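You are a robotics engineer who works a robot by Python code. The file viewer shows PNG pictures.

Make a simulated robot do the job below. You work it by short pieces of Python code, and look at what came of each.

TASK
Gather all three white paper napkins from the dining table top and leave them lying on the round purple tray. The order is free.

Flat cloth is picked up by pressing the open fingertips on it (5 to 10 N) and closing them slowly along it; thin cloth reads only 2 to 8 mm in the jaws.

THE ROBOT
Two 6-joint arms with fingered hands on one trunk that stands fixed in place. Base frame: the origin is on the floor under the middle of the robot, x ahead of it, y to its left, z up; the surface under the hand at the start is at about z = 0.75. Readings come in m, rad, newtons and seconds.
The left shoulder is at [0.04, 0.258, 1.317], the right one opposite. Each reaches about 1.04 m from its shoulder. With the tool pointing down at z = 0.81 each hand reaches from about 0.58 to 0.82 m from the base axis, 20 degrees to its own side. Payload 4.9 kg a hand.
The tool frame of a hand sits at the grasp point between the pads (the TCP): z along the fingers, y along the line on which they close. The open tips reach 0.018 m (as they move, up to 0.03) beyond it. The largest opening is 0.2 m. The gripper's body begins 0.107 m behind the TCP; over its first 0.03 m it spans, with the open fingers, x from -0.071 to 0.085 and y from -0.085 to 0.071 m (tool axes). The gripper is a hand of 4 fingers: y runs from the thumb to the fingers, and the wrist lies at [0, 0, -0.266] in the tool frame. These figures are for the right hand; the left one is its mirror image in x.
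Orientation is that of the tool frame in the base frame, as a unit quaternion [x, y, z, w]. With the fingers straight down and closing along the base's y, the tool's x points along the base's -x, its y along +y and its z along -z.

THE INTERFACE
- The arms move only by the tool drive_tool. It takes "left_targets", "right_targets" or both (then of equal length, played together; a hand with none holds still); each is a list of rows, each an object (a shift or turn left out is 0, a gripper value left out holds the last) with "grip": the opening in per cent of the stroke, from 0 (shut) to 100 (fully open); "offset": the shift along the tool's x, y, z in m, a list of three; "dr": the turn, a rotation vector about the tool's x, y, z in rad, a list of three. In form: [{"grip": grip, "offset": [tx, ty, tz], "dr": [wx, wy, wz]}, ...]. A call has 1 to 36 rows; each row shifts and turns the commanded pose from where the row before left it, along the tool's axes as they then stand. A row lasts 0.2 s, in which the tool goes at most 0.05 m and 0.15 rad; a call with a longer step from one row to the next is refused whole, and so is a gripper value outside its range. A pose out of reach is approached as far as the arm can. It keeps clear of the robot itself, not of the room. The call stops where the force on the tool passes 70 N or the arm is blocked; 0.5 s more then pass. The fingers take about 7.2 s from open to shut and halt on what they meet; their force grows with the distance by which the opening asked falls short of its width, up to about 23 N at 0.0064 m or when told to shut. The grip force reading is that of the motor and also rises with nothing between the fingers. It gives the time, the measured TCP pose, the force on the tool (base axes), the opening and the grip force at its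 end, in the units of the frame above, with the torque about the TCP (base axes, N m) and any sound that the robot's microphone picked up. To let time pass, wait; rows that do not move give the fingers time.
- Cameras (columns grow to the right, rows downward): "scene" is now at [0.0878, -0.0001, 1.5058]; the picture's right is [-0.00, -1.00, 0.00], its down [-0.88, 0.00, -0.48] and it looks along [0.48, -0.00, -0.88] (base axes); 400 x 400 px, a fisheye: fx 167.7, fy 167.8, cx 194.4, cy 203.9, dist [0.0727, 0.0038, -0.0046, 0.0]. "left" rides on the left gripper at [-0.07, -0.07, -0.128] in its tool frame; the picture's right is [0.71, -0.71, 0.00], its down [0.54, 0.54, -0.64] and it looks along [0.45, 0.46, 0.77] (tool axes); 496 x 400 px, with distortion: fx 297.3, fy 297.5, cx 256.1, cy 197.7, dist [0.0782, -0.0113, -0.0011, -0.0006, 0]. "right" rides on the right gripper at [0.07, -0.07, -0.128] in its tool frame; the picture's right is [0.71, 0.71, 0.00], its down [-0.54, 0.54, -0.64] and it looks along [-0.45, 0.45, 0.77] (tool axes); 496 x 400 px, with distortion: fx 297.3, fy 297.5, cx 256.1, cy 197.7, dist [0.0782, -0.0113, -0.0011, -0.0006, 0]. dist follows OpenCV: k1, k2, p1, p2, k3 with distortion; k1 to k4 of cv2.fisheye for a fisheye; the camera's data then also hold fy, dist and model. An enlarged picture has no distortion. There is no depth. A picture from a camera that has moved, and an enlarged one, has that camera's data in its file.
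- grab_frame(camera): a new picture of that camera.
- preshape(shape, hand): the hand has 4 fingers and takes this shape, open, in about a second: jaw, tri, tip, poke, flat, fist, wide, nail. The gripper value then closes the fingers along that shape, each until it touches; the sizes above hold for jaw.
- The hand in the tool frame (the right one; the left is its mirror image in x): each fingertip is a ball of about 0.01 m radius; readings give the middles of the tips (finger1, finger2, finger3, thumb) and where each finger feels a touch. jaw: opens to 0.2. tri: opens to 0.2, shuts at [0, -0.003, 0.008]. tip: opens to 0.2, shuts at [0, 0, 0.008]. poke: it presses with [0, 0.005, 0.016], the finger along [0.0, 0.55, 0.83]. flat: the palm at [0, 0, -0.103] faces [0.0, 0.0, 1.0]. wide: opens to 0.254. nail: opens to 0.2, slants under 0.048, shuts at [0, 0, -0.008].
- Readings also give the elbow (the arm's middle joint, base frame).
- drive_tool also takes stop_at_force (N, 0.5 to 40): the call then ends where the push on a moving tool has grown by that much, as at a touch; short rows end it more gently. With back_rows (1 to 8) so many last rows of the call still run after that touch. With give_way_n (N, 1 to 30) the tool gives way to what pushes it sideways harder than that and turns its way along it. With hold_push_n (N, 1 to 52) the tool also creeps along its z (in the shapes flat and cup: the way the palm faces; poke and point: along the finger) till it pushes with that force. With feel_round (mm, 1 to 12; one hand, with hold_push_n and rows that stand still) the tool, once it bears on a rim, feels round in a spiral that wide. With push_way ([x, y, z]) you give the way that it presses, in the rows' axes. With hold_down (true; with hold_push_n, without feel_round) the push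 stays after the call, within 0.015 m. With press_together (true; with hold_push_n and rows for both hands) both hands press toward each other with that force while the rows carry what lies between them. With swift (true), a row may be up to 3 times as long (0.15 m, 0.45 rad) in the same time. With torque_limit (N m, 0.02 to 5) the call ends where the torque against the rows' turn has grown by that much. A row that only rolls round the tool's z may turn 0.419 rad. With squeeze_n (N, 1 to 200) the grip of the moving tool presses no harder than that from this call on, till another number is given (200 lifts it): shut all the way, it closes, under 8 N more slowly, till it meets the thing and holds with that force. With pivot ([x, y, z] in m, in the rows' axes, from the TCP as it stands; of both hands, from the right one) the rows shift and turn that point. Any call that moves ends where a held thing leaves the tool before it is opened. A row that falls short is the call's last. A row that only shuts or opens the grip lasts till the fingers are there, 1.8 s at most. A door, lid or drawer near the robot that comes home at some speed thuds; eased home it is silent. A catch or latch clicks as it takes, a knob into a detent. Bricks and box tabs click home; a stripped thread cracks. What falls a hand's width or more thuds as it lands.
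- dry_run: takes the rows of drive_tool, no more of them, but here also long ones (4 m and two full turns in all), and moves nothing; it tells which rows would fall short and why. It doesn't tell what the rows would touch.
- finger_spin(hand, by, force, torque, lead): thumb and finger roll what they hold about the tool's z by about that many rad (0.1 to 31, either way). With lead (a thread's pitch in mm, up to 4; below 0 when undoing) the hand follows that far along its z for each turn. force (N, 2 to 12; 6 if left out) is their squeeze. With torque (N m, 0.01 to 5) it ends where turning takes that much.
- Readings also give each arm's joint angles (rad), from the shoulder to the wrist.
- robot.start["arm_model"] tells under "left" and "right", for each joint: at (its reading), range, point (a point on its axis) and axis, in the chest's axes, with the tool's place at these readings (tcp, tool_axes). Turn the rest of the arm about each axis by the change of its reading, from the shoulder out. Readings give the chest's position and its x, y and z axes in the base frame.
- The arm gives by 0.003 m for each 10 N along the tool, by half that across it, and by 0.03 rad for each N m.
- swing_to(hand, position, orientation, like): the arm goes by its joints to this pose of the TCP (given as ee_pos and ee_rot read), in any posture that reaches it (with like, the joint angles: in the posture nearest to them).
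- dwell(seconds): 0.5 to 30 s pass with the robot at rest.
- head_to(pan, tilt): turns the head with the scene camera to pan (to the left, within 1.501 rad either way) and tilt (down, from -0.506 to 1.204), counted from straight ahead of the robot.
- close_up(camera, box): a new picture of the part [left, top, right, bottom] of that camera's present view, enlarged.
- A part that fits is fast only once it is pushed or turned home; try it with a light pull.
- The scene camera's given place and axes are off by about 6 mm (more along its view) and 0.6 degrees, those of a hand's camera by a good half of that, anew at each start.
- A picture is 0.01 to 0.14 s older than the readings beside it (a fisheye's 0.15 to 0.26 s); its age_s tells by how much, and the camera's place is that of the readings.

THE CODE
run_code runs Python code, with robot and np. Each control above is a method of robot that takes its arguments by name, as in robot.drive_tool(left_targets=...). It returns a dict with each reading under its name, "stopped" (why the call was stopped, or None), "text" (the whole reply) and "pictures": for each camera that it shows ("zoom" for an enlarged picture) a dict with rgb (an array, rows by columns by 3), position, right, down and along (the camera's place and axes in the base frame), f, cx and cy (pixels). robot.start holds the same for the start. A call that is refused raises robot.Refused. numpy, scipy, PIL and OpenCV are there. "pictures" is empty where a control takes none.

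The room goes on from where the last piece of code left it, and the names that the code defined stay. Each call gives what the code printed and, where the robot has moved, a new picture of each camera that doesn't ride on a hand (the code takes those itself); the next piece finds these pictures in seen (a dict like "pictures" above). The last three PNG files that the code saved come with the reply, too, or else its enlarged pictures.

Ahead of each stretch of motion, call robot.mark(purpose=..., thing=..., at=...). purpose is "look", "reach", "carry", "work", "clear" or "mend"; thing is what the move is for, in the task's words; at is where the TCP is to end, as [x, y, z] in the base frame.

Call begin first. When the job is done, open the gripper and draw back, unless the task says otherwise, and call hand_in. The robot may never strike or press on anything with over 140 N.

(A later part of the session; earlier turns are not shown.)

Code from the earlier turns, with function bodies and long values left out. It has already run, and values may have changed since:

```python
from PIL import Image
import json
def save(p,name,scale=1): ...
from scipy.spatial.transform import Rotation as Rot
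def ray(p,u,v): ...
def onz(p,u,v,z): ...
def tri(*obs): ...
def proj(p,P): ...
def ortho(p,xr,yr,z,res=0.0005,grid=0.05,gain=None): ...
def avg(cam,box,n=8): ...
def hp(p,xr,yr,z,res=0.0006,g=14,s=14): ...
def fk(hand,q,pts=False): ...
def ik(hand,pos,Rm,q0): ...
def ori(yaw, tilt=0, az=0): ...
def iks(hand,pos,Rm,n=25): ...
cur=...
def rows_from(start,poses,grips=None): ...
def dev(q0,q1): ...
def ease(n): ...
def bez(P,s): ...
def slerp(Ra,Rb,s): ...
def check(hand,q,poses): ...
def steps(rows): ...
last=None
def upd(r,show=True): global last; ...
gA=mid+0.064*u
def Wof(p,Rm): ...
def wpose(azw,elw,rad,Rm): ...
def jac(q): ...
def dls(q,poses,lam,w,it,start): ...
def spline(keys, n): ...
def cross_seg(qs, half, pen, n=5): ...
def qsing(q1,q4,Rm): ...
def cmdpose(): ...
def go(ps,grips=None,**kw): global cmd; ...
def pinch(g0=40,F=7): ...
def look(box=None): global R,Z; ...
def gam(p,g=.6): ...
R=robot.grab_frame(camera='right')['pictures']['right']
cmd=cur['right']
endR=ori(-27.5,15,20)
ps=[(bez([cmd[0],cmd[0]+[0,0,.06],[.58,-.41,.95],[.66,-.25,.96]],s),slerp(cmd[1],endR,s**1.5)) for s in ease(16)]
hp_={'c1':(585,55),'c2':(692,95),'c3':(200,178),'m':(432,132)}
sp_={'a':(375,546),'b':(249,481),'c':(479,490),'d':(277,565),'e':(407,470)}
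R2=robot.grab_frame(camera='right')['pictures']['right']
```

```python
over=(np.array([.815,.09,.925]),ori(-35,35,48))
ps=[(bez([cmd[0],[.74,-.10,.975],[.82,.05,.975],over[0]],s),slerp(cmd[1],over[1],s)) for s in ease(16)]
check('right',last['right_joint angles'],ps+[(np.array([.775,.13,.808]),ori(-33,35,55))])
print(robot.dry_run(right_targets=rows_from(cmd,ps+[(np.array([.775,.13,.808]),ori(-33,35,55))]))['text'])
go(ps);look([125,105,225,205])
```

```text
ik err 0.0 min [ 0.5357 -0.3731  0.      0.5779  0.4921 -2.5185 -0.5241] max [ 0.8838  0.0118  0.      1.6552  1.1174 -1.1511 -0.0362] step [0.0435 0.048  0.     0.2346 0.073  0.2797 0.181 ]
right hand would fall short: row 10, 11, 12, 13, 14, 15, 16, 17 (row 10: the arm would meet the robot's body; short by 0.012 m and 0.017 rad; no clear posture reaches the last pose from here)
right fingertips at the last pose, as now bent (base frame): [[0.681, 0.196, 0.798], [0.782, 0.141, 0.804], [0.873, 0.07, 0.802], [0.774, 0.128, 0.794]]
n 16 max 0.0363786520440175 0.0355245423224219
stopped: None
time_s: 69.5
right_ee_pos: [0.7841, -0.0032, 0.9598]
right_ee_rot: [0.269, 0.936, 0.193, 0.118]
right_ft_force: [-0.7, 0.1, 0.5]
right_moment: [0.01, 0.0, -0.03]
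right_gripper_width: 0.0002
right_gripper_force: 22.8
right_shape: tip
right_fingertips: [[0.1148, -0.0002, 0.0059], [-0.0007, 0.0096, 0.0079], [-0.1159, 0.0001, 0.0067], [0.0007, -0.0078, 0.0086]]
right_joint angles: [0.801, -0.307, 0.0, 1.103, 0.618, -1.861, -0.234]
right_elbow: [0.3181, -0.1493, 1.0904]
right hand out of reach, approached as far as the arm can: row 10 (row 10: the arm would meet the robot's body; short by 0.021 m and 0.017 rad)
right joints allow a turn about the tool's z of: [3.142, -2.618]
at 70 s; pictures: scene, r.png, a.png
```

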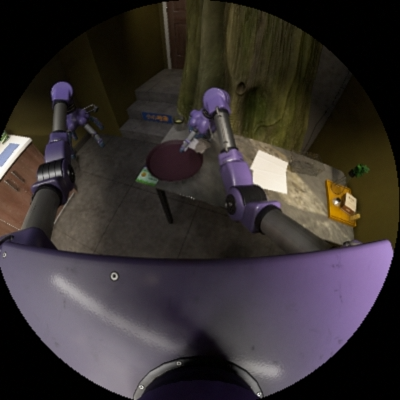

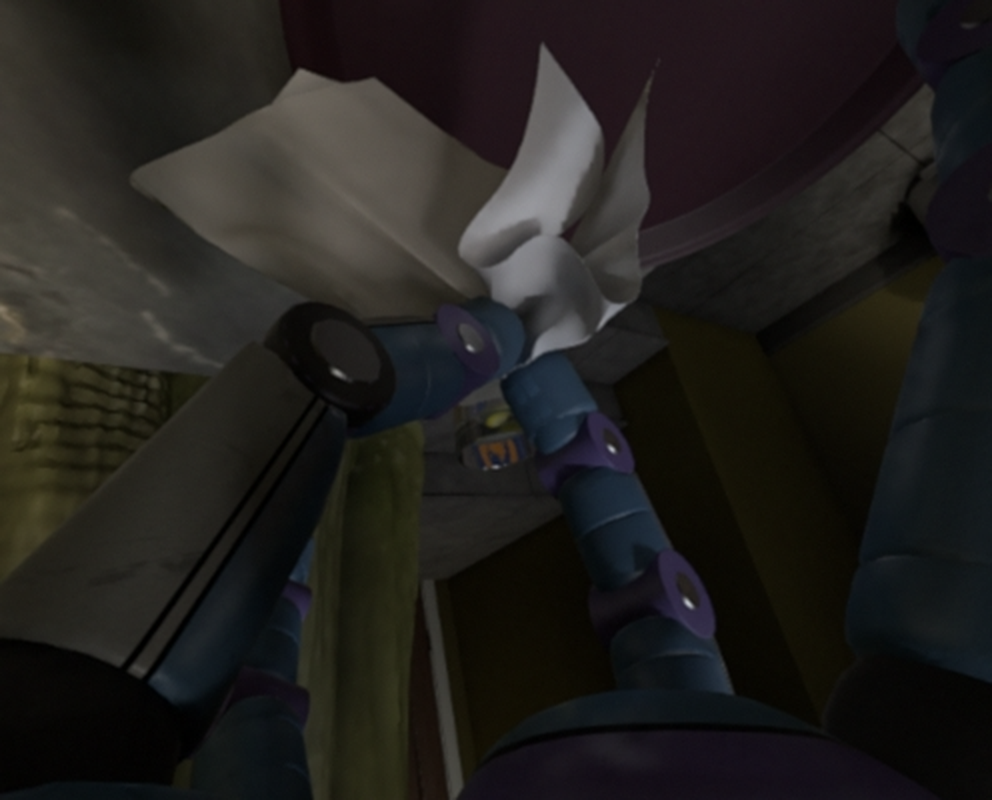

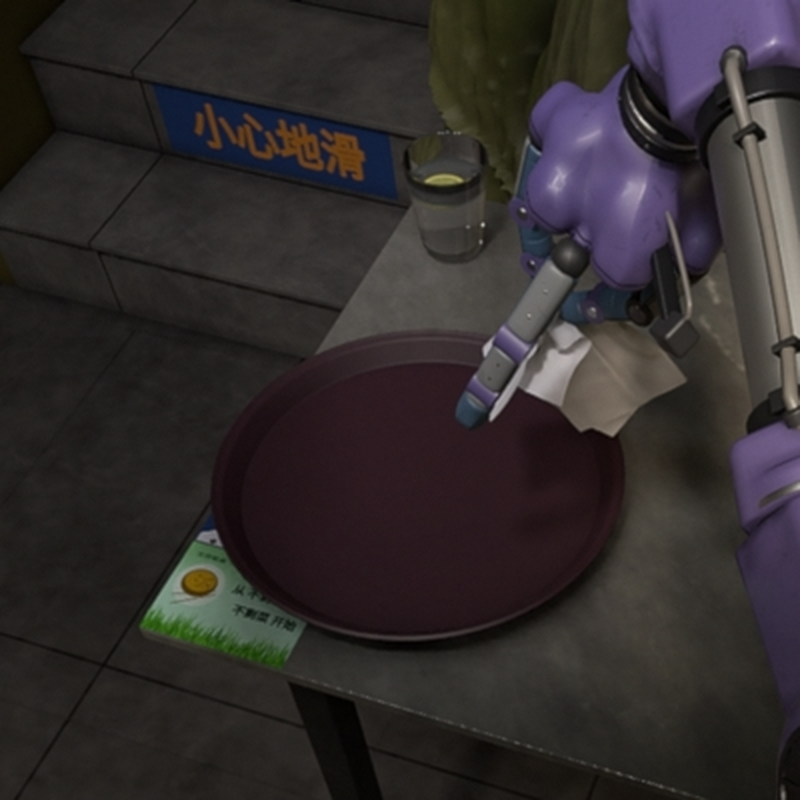

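```python
cmd=cur['right'];c=cmdpose();print(c[0],cmd[0])
qn=np.array(last['right_joint angles'])
def dry(ps,start=None):
    return robot.dry_run(right_targets=rows_from(start or cmd,ps))['text'].split('\n')[0]
for pos in ([.785,.13,.81],[.815,.10,.92]):
    for tilt in (35,40,45,50,55):
        for a in (45,50,55,60,65):
            Rm=ori(a-90,tilt,a);q,e=ik('right',np.array(pos),Rm,qn)
            if e<5e-4: print(pos,tilt,a,q.round(2),dry([(np.array(pos),Rm)])[:110])
for nm,a,b in(('c3',(131,181),(686,381)),('low',(300,69),(612,436)),('m',(375,79),(581,432)),('c1',(543,43),(556,405))):
    X,e=tri((R,a[0]/2,a[1]/2),(Z,b[0]/2,b[1]/2));print(nm,X-cur['right'][0],e[0])
```

```text
[ 0.7869 -0.002   0.9608] [ 0.7841 -0.0032  0.9598]
[0.785, 0.13, 0.81] 35 50 [ 0.84 -0.38  0.    0.56  0.42 -1.1  -0.4 ] right hand would fall short: row 1 (row 1: the arm would meet the robot's body; short by 0.2 m and 0.244 rad; 
[0.785, 0.13, 0.81] 35 55 [ 0.9  -0.36  0.    0.46  0.51 -1.09 -0.51] right hand would fall short: row 1 (row 1: the arm would meet the robot's body; short by 0.2 m and 0.192 rad; 
[0.785, 0.13, 0.81] 35 60 [ 1.01 -0.34  0.    0.27  0.59 -1.04 -0.66] right hand would fall short: row 1 (row 1: the arm would meet the robot's body; short by 0.199 m and 0.209 rad
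[0.785, 0.13, 0.81] 40 45 [ 0.72 -0.4   0.    0.72  0.38 -1.04 -0.37] right hand would fall short: row 1 (row 1: the arm would meet the robot's body; short by 0.2 m and 0.332 rad; 
[0.785, 0.13, 0.81] 40 50 [ 0.76 -0.37  0.    0.67  0.48 -1.06 -0.48] right hand would fall short: row 1 (row 1: the arm would meet the robot's body; short by 0.2 m and 0.297 rad; 
[0.785, 0.13, 0.81] 40 55 [ 0.81 -0.35  0.    0.59  0.57 -1.08 -0.59] right hand would fall short: row 1 (row 1: the arm would meet the robot's body; short by 0.2 m and 0.279 rad; 
[0.785, 0.13, 0.81] 40 60 [ 0.88 -0.33  0.    0.47  0.66 -1.08 -0.71] right hand would fall short: row 1 (row 1: the arm would meet the robot's body; short by 0.199 m and 0.279 rad
[0.785, 0.13, 0.81] 45 45 [ 0.65 -0.39  0.    0.79  0.44 -0.97 -0.47] right hand would fall short: row 1 (row 1: the arm would meet the robot's body; short by 0.2 m and 0.401 rad; 
[0.785, 0.13, 0.81] 45 50 [ 0.69 -0.36  0.    0.74  0.55 -1.01 -0.57] right hand would fall short: row 1 (row 1: the arm would meet the robot's body; short by 0.2 m and 0.367 rad; 
[0.785, 0.13, 0.81] 45 55 [ 0.75 -0.34  0.    0.66  0.65 -1.04 -0.68] right hand would fall short: row 1 (row 1: the arm would meet the robot's body; short by 0.2 m and 0.367 rad; 
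[0.785, 0.13, 0.81] 45 60 [ 0.82 -0.32  0.    0.55  0.75 -1.06 -0.79] right hand would fall short: row 1 (row 1: the arm would meet the robot's body; short by 0.199 m and 0.367 rad
[0.785, 0.13, 0.81] 45 65 [ 0.93 -0.29  0.    0.37  0.85 -1.04 -0.93] right hand would fall short: row 1 (row 1: the arm would meet the robot's body; short by 0.199 m and 0.384 rad
[0.785, 0.13, 0.81] 50 45 [ 0.6  -0.38  0.    0.84  0.52 -0.9  -0.58] right hand would fall short: row 1 (row 1: the arm would meet the robot's body; short by 0.2 m and 0.471 rad; 
[0.785, 0.13, 0.81] 50 50 [ 0.64 -0.35  0.    0.78  0.64 -0.95 -0.68] right hand would fall short: row 1 (row 1: the arm would meet the robot's body; short by 0.2 m and 0.454 rad; 
[0.785, 0.13, 0.81] 50 55 [ 0.7  -0.32  0.    0.7   0.75 -0.99 -0.78] right hand would fall short: row 1 (row 1: the arm would meet the robot's body; short by 0.2 m and 0.436 rad; 
[0.785, 0.13, 0.81] 50 60 [ 0.77 -0.3   0.    0.59  0.85 -1.02 -0.89] right hand would fall short: row 1 (row 1: the arm would meet the robot's body; short by 0.199 m and 0.454 rad
[0.785, 0.13, 0.81] 50 65 [ 0.87 -0.28  0.    0.42  0.96 -1.03 -1.02] right hand would fall short: row 1 (row 1: the arm would meet the robot's body; short by 0.198 m and 0.471 rad
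[0.785, 0.13, 0.81] 55 45 [ 0.56 -0.37  0.    0.86  0.62 -0.82 -0.71] right hand would fall short: row 1 (row 1: the arm would meet the robot's body; short by 0.2 m and 0.541 rad; 
[0.785, 0.13, 0.81] 55 50 [ 0.61 -0.34  0.    0.8   0.75 -0.88 -0.81] right hand would fall short: row 1 (row 1: the arm would meet the robot's body; short by 0.2 m and 0.541 rad; 
[0.785, 0.13, 0.81] 55 55 [ 0.66 -0.31  0.    0.72  0.86 -0.93 -0.9 ] right hand would fall short: row 1 (row 1: the arm would meet the robot's body; short by 0.2 m and 0.524 rad; 
[0.785, 0.13, 0.81] 55 60 [ 0.74 -0.28  0.    0.61  0.97 -0.98 -1.01] right hand would fall short: row 1 (row 1: the arm would meet the robot's body; short by 0.199 m and 0.541 rad
[0.785, 0.13, 0.81] 55 65 [ 0.85 -0.26  0.    0.42  1.09 -1.   -1.14] right hand would fall short: row 1 (row 1: the arm would meet the robot's body; short by 0.198 m and 0.559 rad
[0.815, 0.1, 0.92] 35 45 [ 0.86 -0.38  0.    0.8   0.46 -1.39 -0.17] right hand would fall short: row 1 (row 1: the arm would meet the robot's body; short by 0.115 m and 0.279 rad
[0.815, 0.1, 0.92] 35 50 [ 0.9  -0.36  0.    0.75  0.54 -1.4  -0.26] right hand would fall short: row 1 (row 1: the arm would meet the robot's body; short by 0.114 m and 0.227 rad
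[0.815, 0.1, 0.92] 35 55 [ 0.94 -0.34  0.    0.69  0.61 -1.41 -0.36] right hand would fall short: row 1 (row 1: the arm would meet the robot's body; short by 0.112 m and 0.209 rad
[0.815, 0.1, 0.92] 35 60 [ 1.   -0.32  0.    0.59  0.68 -1.41 -0.46] every row is in reach
[0.815, 0.1, 0.92] 35 65 [ 1.07 -0.3   0.    0.46  0.75 -1.39 -0.57] every row is in reach
[0.815, 0.1, 0.92] 40 45 [ 0.79 -0.38  0.    0.9   0.49 -1.33 -0.24] right hand would fall short: row 1 (row 1: the arm would meet the robot's body; short by 0.115 m and 0.332 rad
[0.815, 0.1, 0.92] 40 50 [ 0.82 -0.35  0.    0.85  0.58 -1.35 -0.32] right hand would fall short: row 1 (row 1: the arm would meet the robot's body; short by 0.114 m and 0.279 rad
[0.815, 0.1, 0.92] 40 55 [ 0.87 -0.33  0.    0.78  0.66 -1.37 -0.42] right hand would fall short: row 1 (row 1: the arm would meet the robot's body; short by 0.111 m and 0.279 rad
[0.815, 0.1, 0.92] 40 60 [ 0.92 -0.31  0.    0.7   0.74 -1.39 -0.51] every row is in reach
[0.815, 0.1, 0.92] 40 65 [ 0.99 -0.29  0.    0.59  0.81 -1.39 -0.61] every row is in reach
[0.815, 0.1, 0.92] 45 45 [ 0.72 -0.37  0.    0.97  0.53 -1.26 -0.31] right hand would fall short: row 1 (row 1: the arm would meet the robot's body; short by 0.115 m and 0.401 rad
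[0.815, 0.1, 0.92] 45 50 [ 0.76 -0.34  0.    0.92  0.63 -1.3  -0.4 ] right hand would fall short: row 1 (row 1: the arm would meet the robot's body; short by 0.114 m and 0.367 rad
[0.815, 0.1, 0.92] 45 55 [ 0.81 -0.32  0.    0.86  0.72 -1.32 -0.48] right hand would fall short: row 1 (row 1: the arm would meet the robot's body; short by 0.111 m and 0.349 rad
[0.815, 0.1, 0.92] 45 60 [ 0.86 -0.29  0.    0.77  0.81 -1.35 -0.57] every row is in reach
[0.815, 0.1, 0.92] 45 65 [ 0.93 -0.27  0.    0.66  0.89 -1.37 -0.67] every row is in reach
[0.815, 0.1, 0.92] 50 45 [ 0.67 -0.36  0.    1.03  0.58 -1.19 -0.39] right hand would fall short: row 1 (row 1: the arm would meet the robot's body; short by 0.115 m and 0.489 rad
[0.815, 0.1, 0.92] 50 50 [ 0.71 -0.33  0.    0.97  0.68 -1.23 -0.48] right hand would fall short: row 1 (row 1: the arm would meet the robot's body; short by 0.114 m and 0.436 rad
[0.815, 0.1, 0.92] 50 55 [ 0.75 -0.3   0.    0.9   0.79 -1.27 -0.56] right hand would fall short: row 1 (row 1: the arm would meet the robot's body; short by 0.11 m and 0.419 rad;
[0.815, 0.1, 0.92] 50 60 [ 0.81 -0.28  0.    0.82  0.88 -1.3  -0.64] every row is in reach
[0.815, 0.1, 0.92] 50 65 [ 0.88 -0.25  0.    0.71  0.97 -1.33 -0.74] every row is in reach
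[0.815, 0.1, 0.92] 55 45 [ 0.62 -0.35  0.    1.06  0.64 -1.11 -0.49] right hand would fall short: row 1 (row 1: the arm would meet the robot's body; short by 0.115 m and 0.559 rad
[0.815, 0.1, 0.92] 55 50 [ 0.66 -0.32  0.    1.01  0.75 -1.15 -0.57] right hand would fall short: row 1 (row 1: the arm would meet the robot's body; short by 0.114 m and 0.524 rad
[0.815, 0.1, 0.92] 55 55 [ 0.71 -0.29  0.    0.94  0.86 -1.2  -0.65] right hand would fall short: row 1 (row 1: the arm would meet the robot's body; short by 0.107 m and 0.489 rad
[0.815, 0.1, 0.92] 55 60 [ 0.77 -0.26  0.    0.85  0.96 -1.25 -0.73] every row is in reach
[0.815, 0.1, 0.92] 55 65 [ 0.84 -0.24  0.    0.73  1.06 -1.28 -0.82] every row is in reach
c3 [ 0.061  -0.1047 -0.1302] 0.00345193668823284
low [ 0.0385 -0.0428 -0.1724] 0.0005018208910843024
m [ 0.0277 -0.0155 -0.1569] 0.00022424421169976562
c1 [-0.0567  0.0042 -0.0505] 0.001042421463209102
at 71 s; pictures: scene
```

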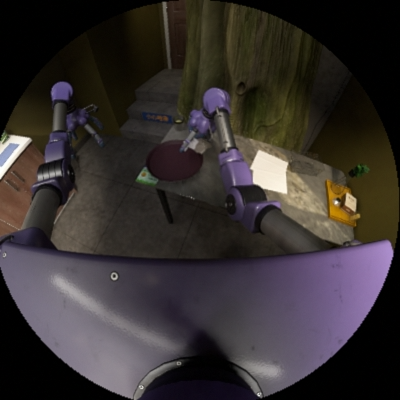

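```python
def fkp(q):
    p,Rm=fk('right',q);return p,Rot.from_matrix(Rm).as_matrix()
lim={}
for q1 in (.7,.8,.9,1.0,1.1):
    qq=[np.array([.85,-.2,0,1.0,.65,-1.8,-.3]),np.array([q1,-.2,0,.7,.7,-1.4,-.5])]+[np.array([q1,q2,0,.7,.7,-1.4,-.5]) for q2 in np.arange(-.22,-.405,-.01)]
    t=dry([fkp(q) for q in qq])
    k=int(t.split('row ')[1].split(',')[0].split(' ')[0]) if 'short' in t else None
    lim[q1]=qq[k-2][1] if k else -.4;print(q1,round(lim[q1],3),t[:140])
for pos in ([.785,.13,.82],[.775,.145,.82],[.77,.16,.83],[.80,.15,.88],[.82,.13,.94],[.82,.15,.94]):
    for tilt in (30,35,40,45,50,55,60):
        ok=[]
        for a in range(45,85,3):
            q,e=ik('right',np.array(pos),ori(a-90,tilt,a),qn)
            if e<5e-4 and q[3]>.25 and q[1]>np.interp(q[0],list(lim),list(lim.values()))+.005: ok.append((a,q[[0,1,3]].round(2)))
        if ok: print(pos,tilt,ok[0],ok[-1])
```

```text
0.7 -0.28 right hand would fall short: row 10, 11, 12, 13, 14, 15, 16, 17, 18, 19, 20, 21 (row 10: the arm would meet the robot's body; short by 0.004
0.8 -0.31 right hand would fall short: row 13, 14, 15, 16, 17, 18, 19, 20, 21 (row 13: the arm would meet the robot's body; short by 0.007 m and 0.0 r
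0.9 -0.33 right hand would fall short: row 15, 16, 17, 18, 19, 20, 21 (row 15: the arm would meet the robot's body; short by 0.003 m and 0.0 rad; no c
1.0 -0.36 right hand would fall short: row 18, 19, 20, 21 (row 18: the arm would meet the robot's body; short by 0.012 m and 0.017 rad; no clear postu
1.1 -0.38 right hand would fall short: row 20, 21 (row 20: the arm would meet the robot's body; short by 0.012 m and 0.017 rad; no clear posture reach
[0.785, 0.13, 0.82] 40 (63, array([ 0.92, -0.32,  0.44])) (66, array([ 1.01, -0.31,  0.28]))
[0.785, 0.13, 0.82] 45 (63, array([ 0.85, -0.31,  0.53])) (66, array([ 0.92, -0.29,  0.41]))
[0.785, 0.13, 0.82] 50 (63, array([ 0.8 , -0.29,  0.57])) (66, array([ 0.87, -0.28,  0.46]))
[0.785, 0.13, 0.82] 55 (63, array([ 0.77, -0.27,  0.57])) (66, array([ 0.84, -0.26,  0.46]))
[0.785, 0.13, 0.82] 60 (60, array([ 0.7 , -0.27,  0.65])) (66, array([ 0.84, -0.24,  0.42]))
[0.775, 0.145, 0.82] 40 (66, array([ 0.94, -0.34,  0.4 ])) (66, array([ 0.94, -0.34,  0.4 ]))
[0.775, 0.145, 0.82] 45 (69, array([ 0.95, -0.31,  0.35])) (69, array([ 0.95, -0.31,  0.35]))
[0.775, 0.145, 0.82] 50 (66, array([ 0.82, -0.3 ,  0.53])) (69, array([ 0.9 , -0.29,  0.4 ]))
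[0.775, 0.145, 0.82] 55 (66, array([ 0.79, -0.28,  0.54])) (69, array([ 0.87, -0.27,  0.4 ]))
[0.775, 0.145, 0.82] 60 (63, array([ 0.72, -0.28,  0.61])) (69, array([ 0.88, -0.25,  0.34]))
[0.77, 0.16, 0.83] 40 (69, array([ 0.99, -0.35,  0.32])) (69, array([ 0.99, -0.35,  0.32]))
[0.77, 0.16, 0.83] 50 (69, array([ 0.86, -0.31,  0.48])) (72, array([ 0.96, -0.3 ,  0.31]))
[0.77, 0.16, 0.83] 55 (69, array([ 0.83, -0.3 ,  0.49])) (72, array([ 0.94, -0.28,  0.3 ]))
[0.77, 0.16, 0.83] 60 (69, array([ 0.83, -0.28,  0.46])) (69, array([ 0.83, -0.28,  0.46]))
[0.8, 0.15, 0.88] 40 (66, array([ 1.07, -0.34,  0.32])) (66, array([ 1.07, -0.34,  0.32]))
[0.8, 0.15, 0.88] 45 (66, array([ 0.97, -0.32,  0.46])) (69, array([ 1.07, -0.31,  0.29]))
[0.8, 0.15, 0.88] 50 (66, array([ 0.91, -0.31,  0.53])) (69, array([ 0.99, -0.29,  0.4 ]))
[0.8, 0.15, 0.88] 55 (66, array([ 0.87, -0.29,  0.56])) (69, array([ 0.94, -0.28,  0.43]))
[0.8, 0.15, 0.88] 60 (63, array([ 0.78, -0.29,  0.66])) (69, array([ 0.92, -0.26,  0.42]))
[0.82, 0.13, 0.94] 35 (57, array([ 1.05, -0.36,  0.53])) (63, array([ 1.17, -0.34,  0.33]))
[0.82, 0.13, 0.94] 40 (60, array([ 1.  , -0.34,  0.61])) (66, array([ 1.1 , -0.32,  0.42]))
[0.82, 0.13, 0.94] 45 (60, array([ 0.92, -0.33,  0.7 ])) (69, array([ 1.09, -0.29,  0.42]))
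[0.82, 0.13, 0.94] 50 (60, array([ 0.86, -0.32,  0.76])) (72, array([ 1.12, -0.26,  0.33]))
[0.82, 0.13, 0.94] 55 (60, array([ 0.82, -0.3 ,  0.8 ])) (72, array([ 1.06, -0.24,  0.39]))
[0.82, 0.13, 0.94] 60 (60, array([ 0.78, -0.29,  0.82])) (72, array([ 1.03, -0.23,  0.39]))
[0.82, 0.15, 0.94] 35 (60, array([ 1.21, -0.37,  0.26])) (60, array([ 1.21, -0.37,  0.26]))
[0.82, 0.15, 0.94] 40 (60, array([ 1.04, -0.36,  0.52])) (63, array([ 1.1 , -0.35,  0.42]))
[0.82, 0.15, 0.94] 45 (63, array([ 1.  , -0.34,  0.55])) (66, array([ 1.07, -0.32,  0.45]))
[0.82, 0.15, 0.94] 50 (63, array([ 0.94, -0.32,  0.63])) (69, array([ 1.07, -0.3 ,  0.4 ]))
[0.82, 0.15, 0.94] 55 (63, array([ 0.89, -0.31,  0.68])) (69, array([ 1.01, -0.28,  0.47]))
[0.82, 0.15, 0.94] 60 (63, array([ 0.85, -0.3 ,  0.7 ])) (69, array([ 0.98, -0.27,  0.48]))
at 71 s; pictures: scene
```

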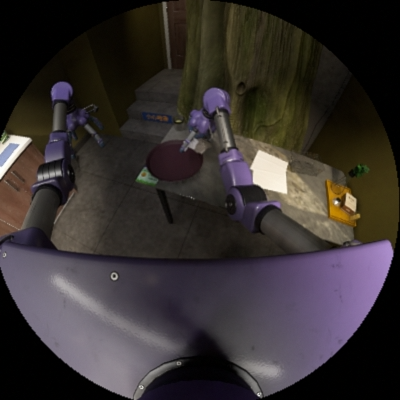

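```python
def clear_ok(q0,ps):
    q=np.array(q0);m=9;mx=0;e4=9
    for p,Rm in ps:
        q,e=ik('right',np.array(p),Rm,q);mx=max(mx,e);e4=min(e4,q[3])
        m=min(m,q[1]-np.interp(q[0],[0]+list(lim),[-.07]+list(lim.values())))
    t=dry(ps);print('margin',round(m,3),'ikerr',round(mx,4),'q4min',round(e4,2),t);return t.startswith('every')
keys=[cmd,(np.array([.808,.06,.982]),ori(-30,37,56)),(np.array([.82,.118,.955]),ori(-28,44,62)),(np.array([.803,.135,.885]),ori(-25,47,65)),(np.array([.778,.147,.828]),ori(-23,48,67))]
ps=spline(keys,18)
robot.mark(purpose='carry',thing='first white paper napkin onto the round purple tray',at=keys[-1][0].tolist())
if clear_ok(qn,ps):
    go(ps);look([130,115,220,205])
```

```text
margin 0.005 ikerr 0.0 q4min 0.48 every row is in reach
n 18 max 0.02181704224248501 0.04505963571751245
stopped: None
time_s: 74.8
right_ee_pos: [0.7799, 0.1483, 0.8286]
right_ee_rot: [0.185, 0.894, 0.4, 0.081]
right_ft_force: [-0.5, -0.4, -0.5]
right_moment: [0.02, 0.05, 0.01]
right_gripper_width: 0.0002
right_gripper_force: 22.9
right_shape: tip
right_fingertips: [[0.1148, -0.0002, 0.0059], [0.0002, 0.0109, 0.0087], [-0.1159, 0.0001, 0.0067], [0.0007, -0.0078, 0.0086]]
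right_joint angles: [0.873, -0.309, 0.0, 0.478, 0.895, -1.103, -0.929]
right_elbow: [0.3319, -0.1457, 1.1132]
right joints allow a turn about the tool's z of: [3.84, -1.92]
at 75 s; pictures: scene, r.png, a.png
```

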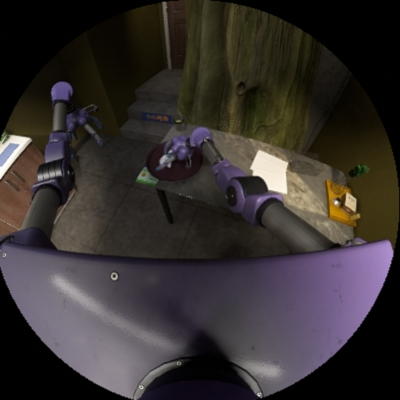

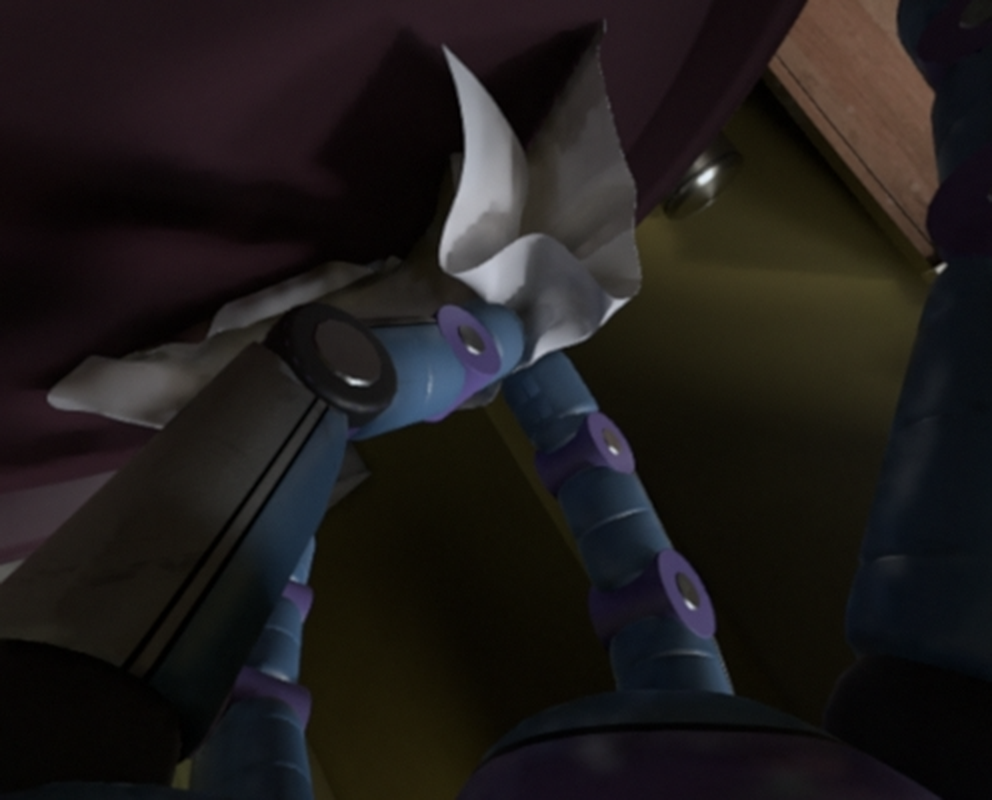

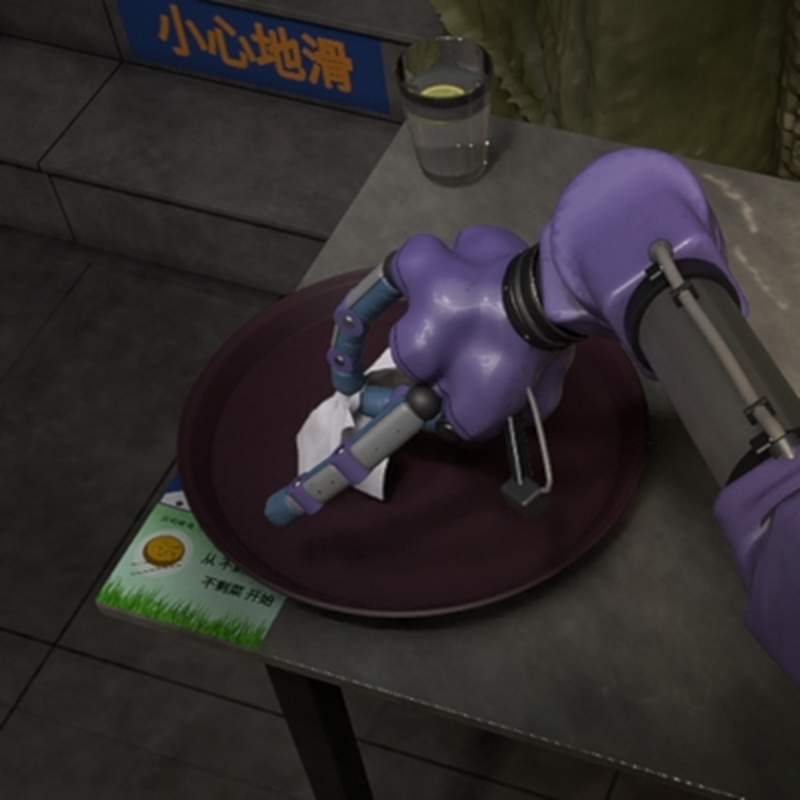

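```python
print(onz(R,25,200,.762),onz(R,302,11,.757))
robot.mark(purpose='clear',thing='let go of the first white paper napkin',at=[.73,-.06,.94])
low=(np.array([.778,.141,.820]),cmd[1])
keys=[low,(np.array([.758,.085,.872]),ori(-23,46,66)),(np.array([.735,-.06,.935]),ori(-20,30,58))]
ps=[low,low,low]+spline(keys,11)
gr=[8,16,22]+list(np.linspace(24,40,6))+[40]*5
if clear_ok(last['right_joint angles'],ps):
    go(ps,gr);look([130,115,220,205])
    zB=robot.close_up(camera='scene',box=[232,135,304,207])['pictures']['zoom']
    Image.fromarray(ortho(zB,(0.5,0.95),(-0.7,-0.25),0.756,res=0.0006)).save('b.png')
```

```text
[0.8569 0.0608 0.762 ] [0.7316 0.2072 0.757 ]
margin -0.005 ikerr 0.0 q4min 0.46 right hand would fall short: row 6, 7, 8 (row 6: the arm would meet the robot's body; short by 0.007 m and 0.0 rad; another posture of the arm reaches the last pose)
at 75 s; pictures: scene
```

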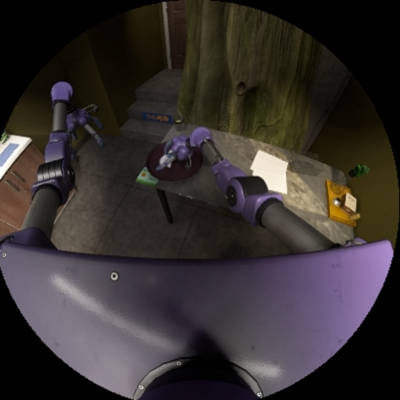

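```python
robot.mark(purpose='clear',thing='let go of the first white paper napkin',at=[.745,-.13,.93])
keys=[low,(np.array([.772,.08,.872]),ori(-23,45,67)),(np.array([.745,-.13,.93]),ori(-20,25,58))]
ps=[low,low,low]+spline(keys,12)
gr=[8,16,22]+list(np.linspace(24,40,6))+[40]*6
if clear_ok(last['right_joint angles'],ps):
    go(ps,gr);look([130,115,220,205])
    zB=robot.close_up(camera='scene',box=[232,135,304,207])['pictures']['zoom']
    Image.fromarray(ortho(zB,(0.5,0.95),(-0.7,-0.25),0.756,res=0.0006)).save('b.png')
```

```text
margin 0.023 ikerr 0.0 q4min 0.46 every row is in reach
n 15 max 0.03325952031534634 0.055520565060241035
stopped: None
time_s: 79.2
right_ee_pos: [0.7478, -0.1295, 0.9304]
right_ee_rot: [0.168, 0.961, 0.204, 0.079]
right_ft_force: [0.1, -0.3, -0.3]
right_moment: [0.01, 0.04, -0.02]
right_gripper_width: 0.0813
right_gripper_force: 0.1
right_shape: tip
right_fingertips: [[0.1389, -0.0002, -0.0075], [-0.0008, 0.0494, 0.0077], [-0.1462, -0.0003, -0.013], [-0.0006, -0.0502, 0.0086]]
right_joint angles: [0.707, -0.059, 0.0, 1.239, 1.031, -2.087, -0.401]
right_elbow: [0.3084, -0.2371, 1.0559]
right joints allow a turn about the tool's z of: [3.316, -2.618]
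at 79 s; pictures: scene, r.png, a.png, b.png
```

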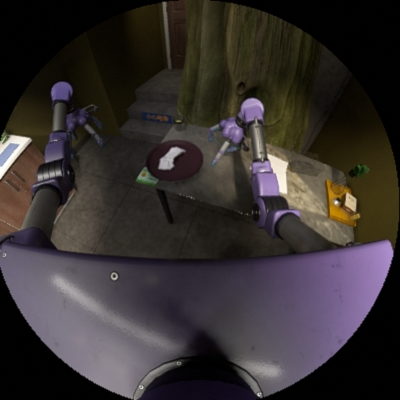

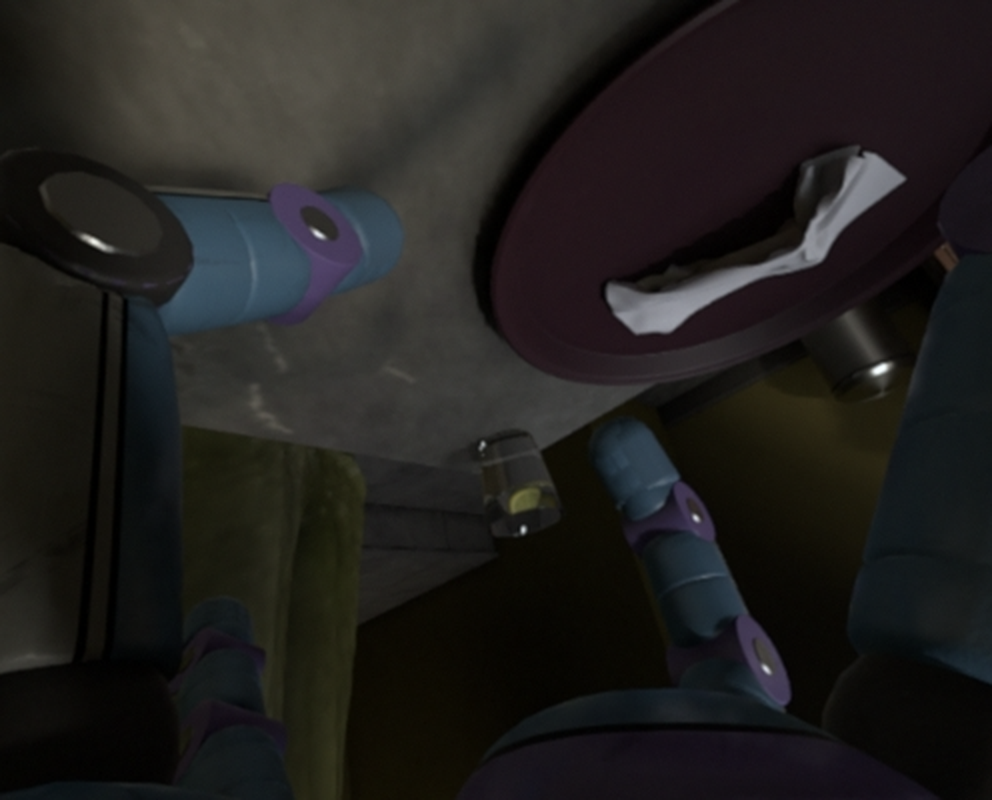

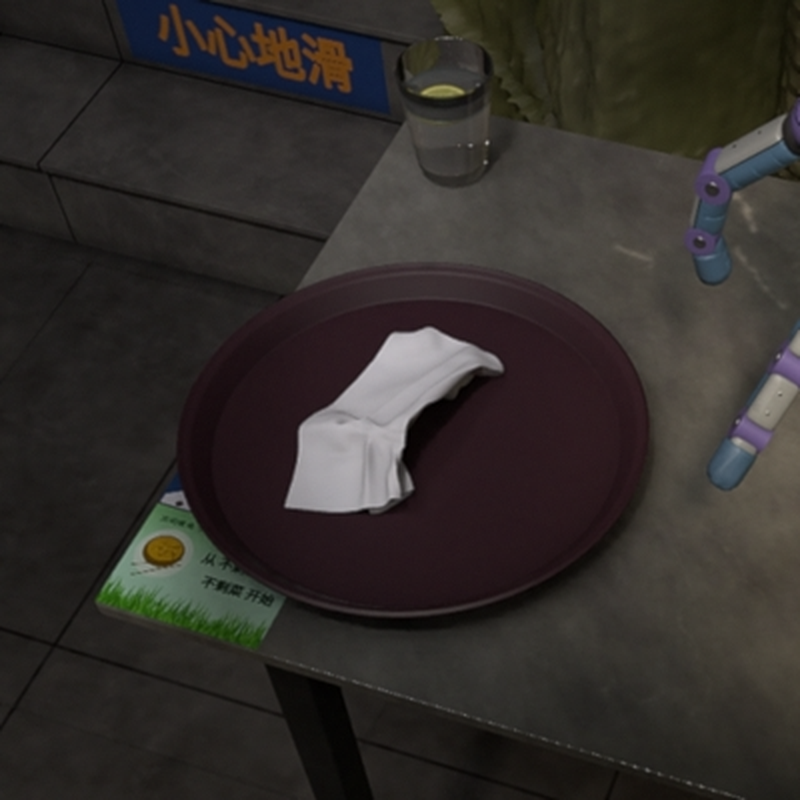

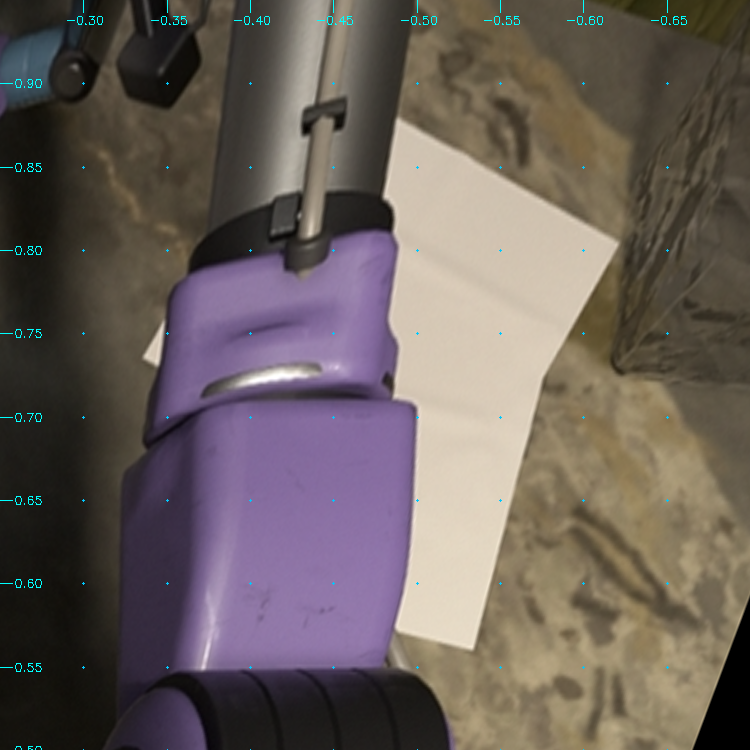

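```python
gB=np.array([.644,-.439]);RB=ori(-20)
robot.mark(purpose='reach',thing='second white paper napkin',at=[gB[0],gB[1],.769])
cmd=cur['right']
ps=[(bez([cmd[0],[.70,-.32,.92],[gB[0],gB[1],.88],[gB[0],gB[1],.778]],s),slerp(cmd[1],RB,1-(1-s)**1.4)) for s in ease(16)]
if clear_ok(last['right_joint angles'],ps):
    go(ps);print(cur['right'][1]);look([225,135,315,225])
```

```text
margin 0.244 ikerr 0.0 q4min 1.13 every row is in reach
n 16 max 0.0355146091810806 0.04118168144703477
stopped: None
time_s: 82.9
right_ee_pos: [0.6437, -0.4388, 0.7772]
right_ee_rot: [0.177, 0.984, 0.0, 0.001]
right_ft_force: [0.1, 1.0, -0.8]
right_moment: [-0.02, -0.03, -0.04]
right_gripper_width: 0.0813
right_gripper_force: 0.0
right_shape: tip
right_fingertips: [[0.1456, -0.0011, -0.0132], [-0.0008, 0.0494, 0.0077], [-0.1462, -0.0003, -0.013], [-0.0006, -0.0502, 0.0086]]
right_joint angles: [0.538, 0.319, 0.0, 1.129, 0.977, -2.073, -0.648]
right_elbow: [0.2476, -0.3741, 1.0278]
right joints allow a turn about the tool's z of: [3.665, -2.269]
[[-0.9373  0.3485  0.002 ]
 [ 0.3485  0.9373 -0.0004]
 [-0.002   0.0004 -1.    ]]
at 83 s; pictures: scene, r.png, a.png
```

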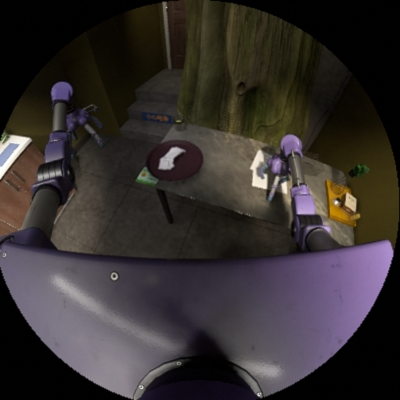

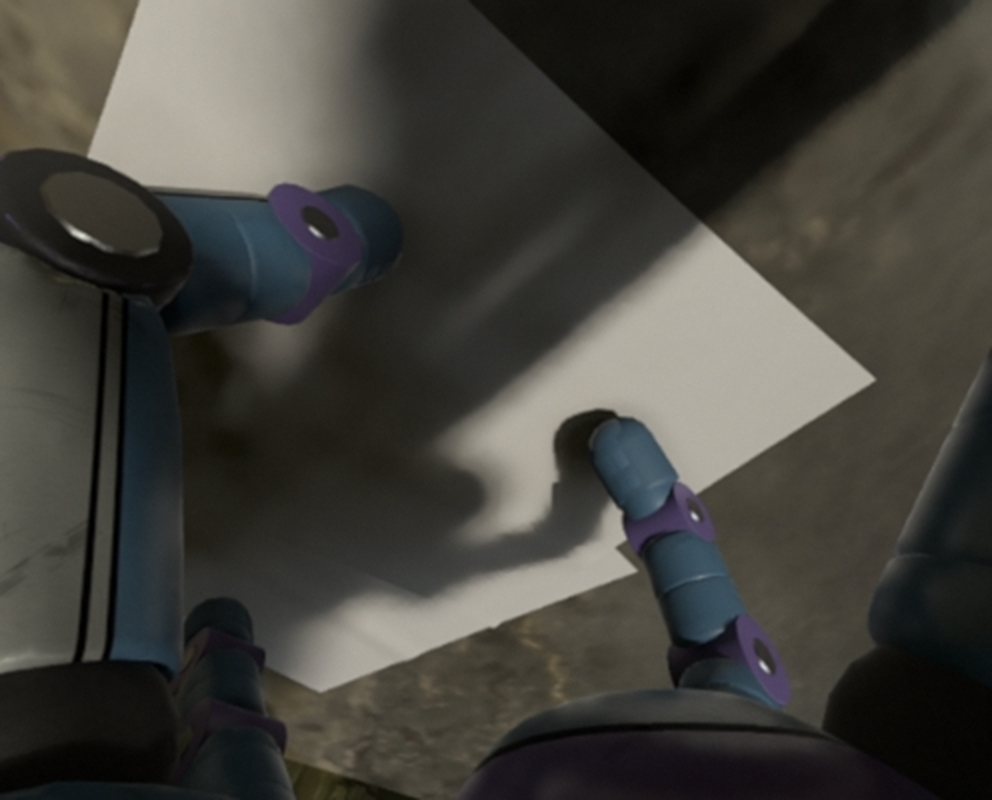

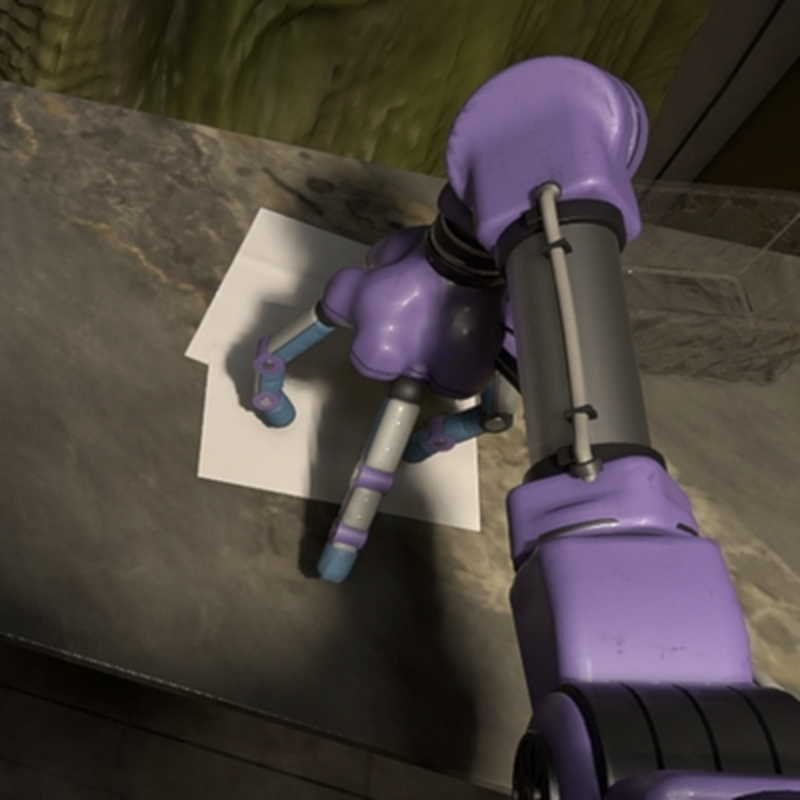

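```python
robot.mark(purpose='work',thing='pinch up the second white paper napkin',at=[gB[0],gB[1],.769])
def pinch():
    return upd(robot.drive_tool(right_targets=[{'grip':40}]*7+[{'grip':0}]*3,hold_push_n=7))
pinch();look([225,135,315,225])
print(robot.dry_run(right_targets=[{'offset':[0,0,0]}])['text'])
save(gam(avg('right',[190,120,350,250],2)),'b.png',2)
```

```text
stopped: stopped in row 8 (right hand): the held thing left the tool; the commanded pose is now the measured one
time_s: 85.3
right_ee_pos: [0.6453, -0.4382, 0.7674]
right_ee_rot: [0.177, 0.984, -0.001, 0.002]
right_ft_force: [-1.7, -1.0, 7.6]
right_mean force: [-0.23, 0.01, 2.69]
right_moment: [-0.08, 0.05, -0.03]
right_gripper_width: 0.0363
right_gripper_force: 0.1
right_shape: tip
right_fingertips: [[0.145, 0.0002, -0.0122], [0.0001, 0.0279, 0.007], [-0.1462, -0.0003, -0.013], [-0.0006, -0.0307, 0.0069]]
right_touch: [-, -, -, [0.0034, -0.028, 0.0182]]
right_joint angles: [0.538, 0.316, 0.0, 1.107, 0.951, -2.037, -0.674]
right_elbow: [0.2498, -0.3722, 1.0279]
right joints allow a turn about the tool's z of: [3.665, -2.269]
stopped in row 8 (right hand): the held thing left the tool; the commanded pose is now the measured one
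every row is in reach
right fingertips at the last pose, as now bent (base frame): [[0.508, -0.388, 0.778], [0.649, -0.425, 0.757], [0.781, -0.49, 0.779], [0.624, -0.492, 0.757]]
at 87 s; pictures: scene, r.png, a.png, b.png
```

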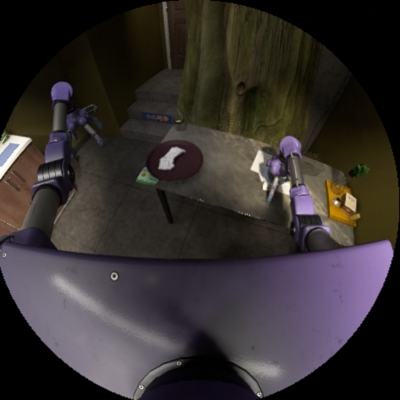

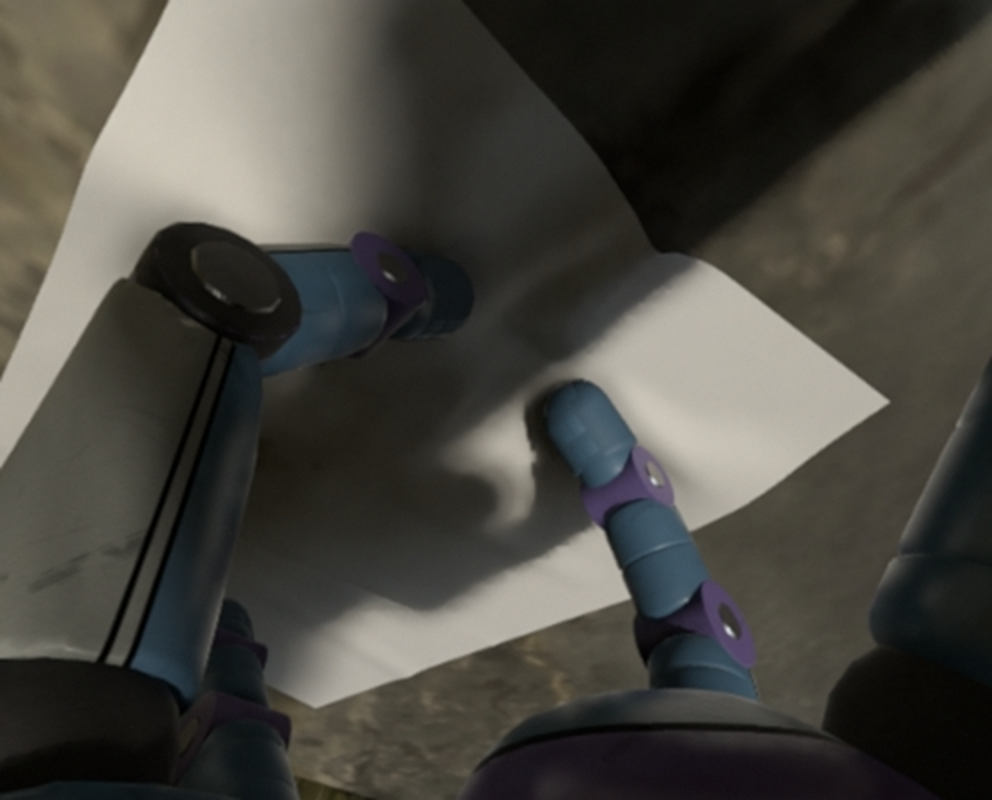

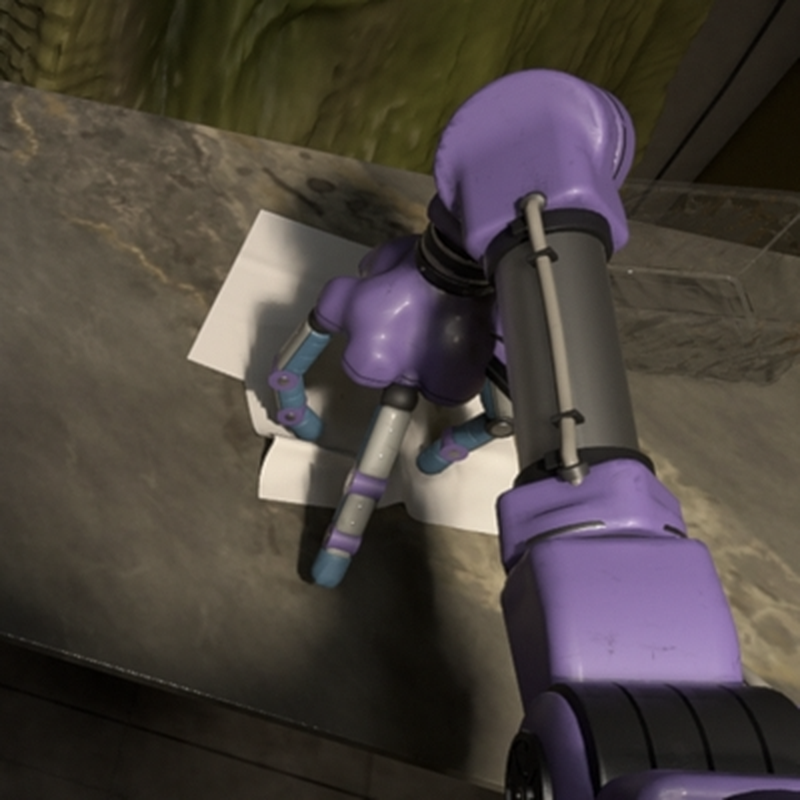

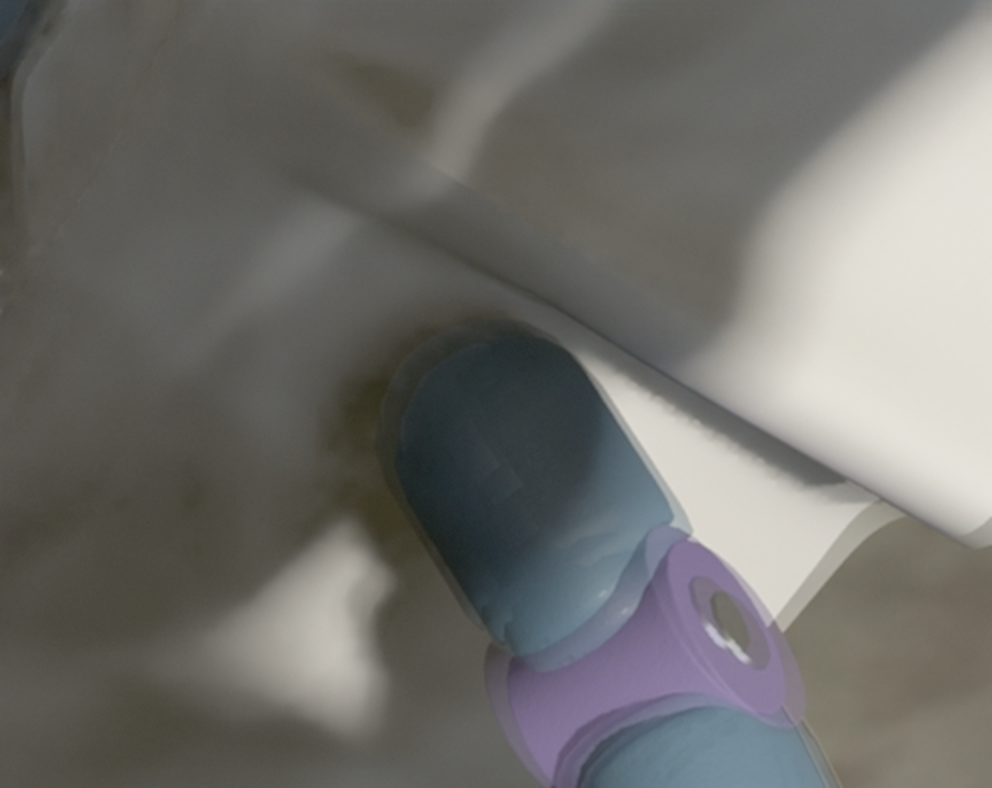

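```python
def tipsnow():
    t=robot.dry_run(right_targets=[{'offset':[0,0,0]}])['text'];B=np.array(json.loads(t.split('(base frame): ')[1].split('\n')[0]))
    return (B-cur['right'][0])@cur['right'][1]
print(tipsnow());look([225,135,315,225]);print(tipsnow())
```

```text
[[ 0.1313 -0.0006 -0.0002]
 [ 0.001  -0.0012  0.0114]
 [-0.1282 -0.0012  0.001 ]
 [ 0.0016 -0.0196  0.0114]]
[[ 0.1313 -0.0006 -0.0002]
 [ 0.001  -0.0012  0.0114]
 [-0.1282 -0.0012  0.001 ]
 [ 0.0016 -0.0196  0.0114]]
at 90 s; pictures: scene, r.png, a.png
```

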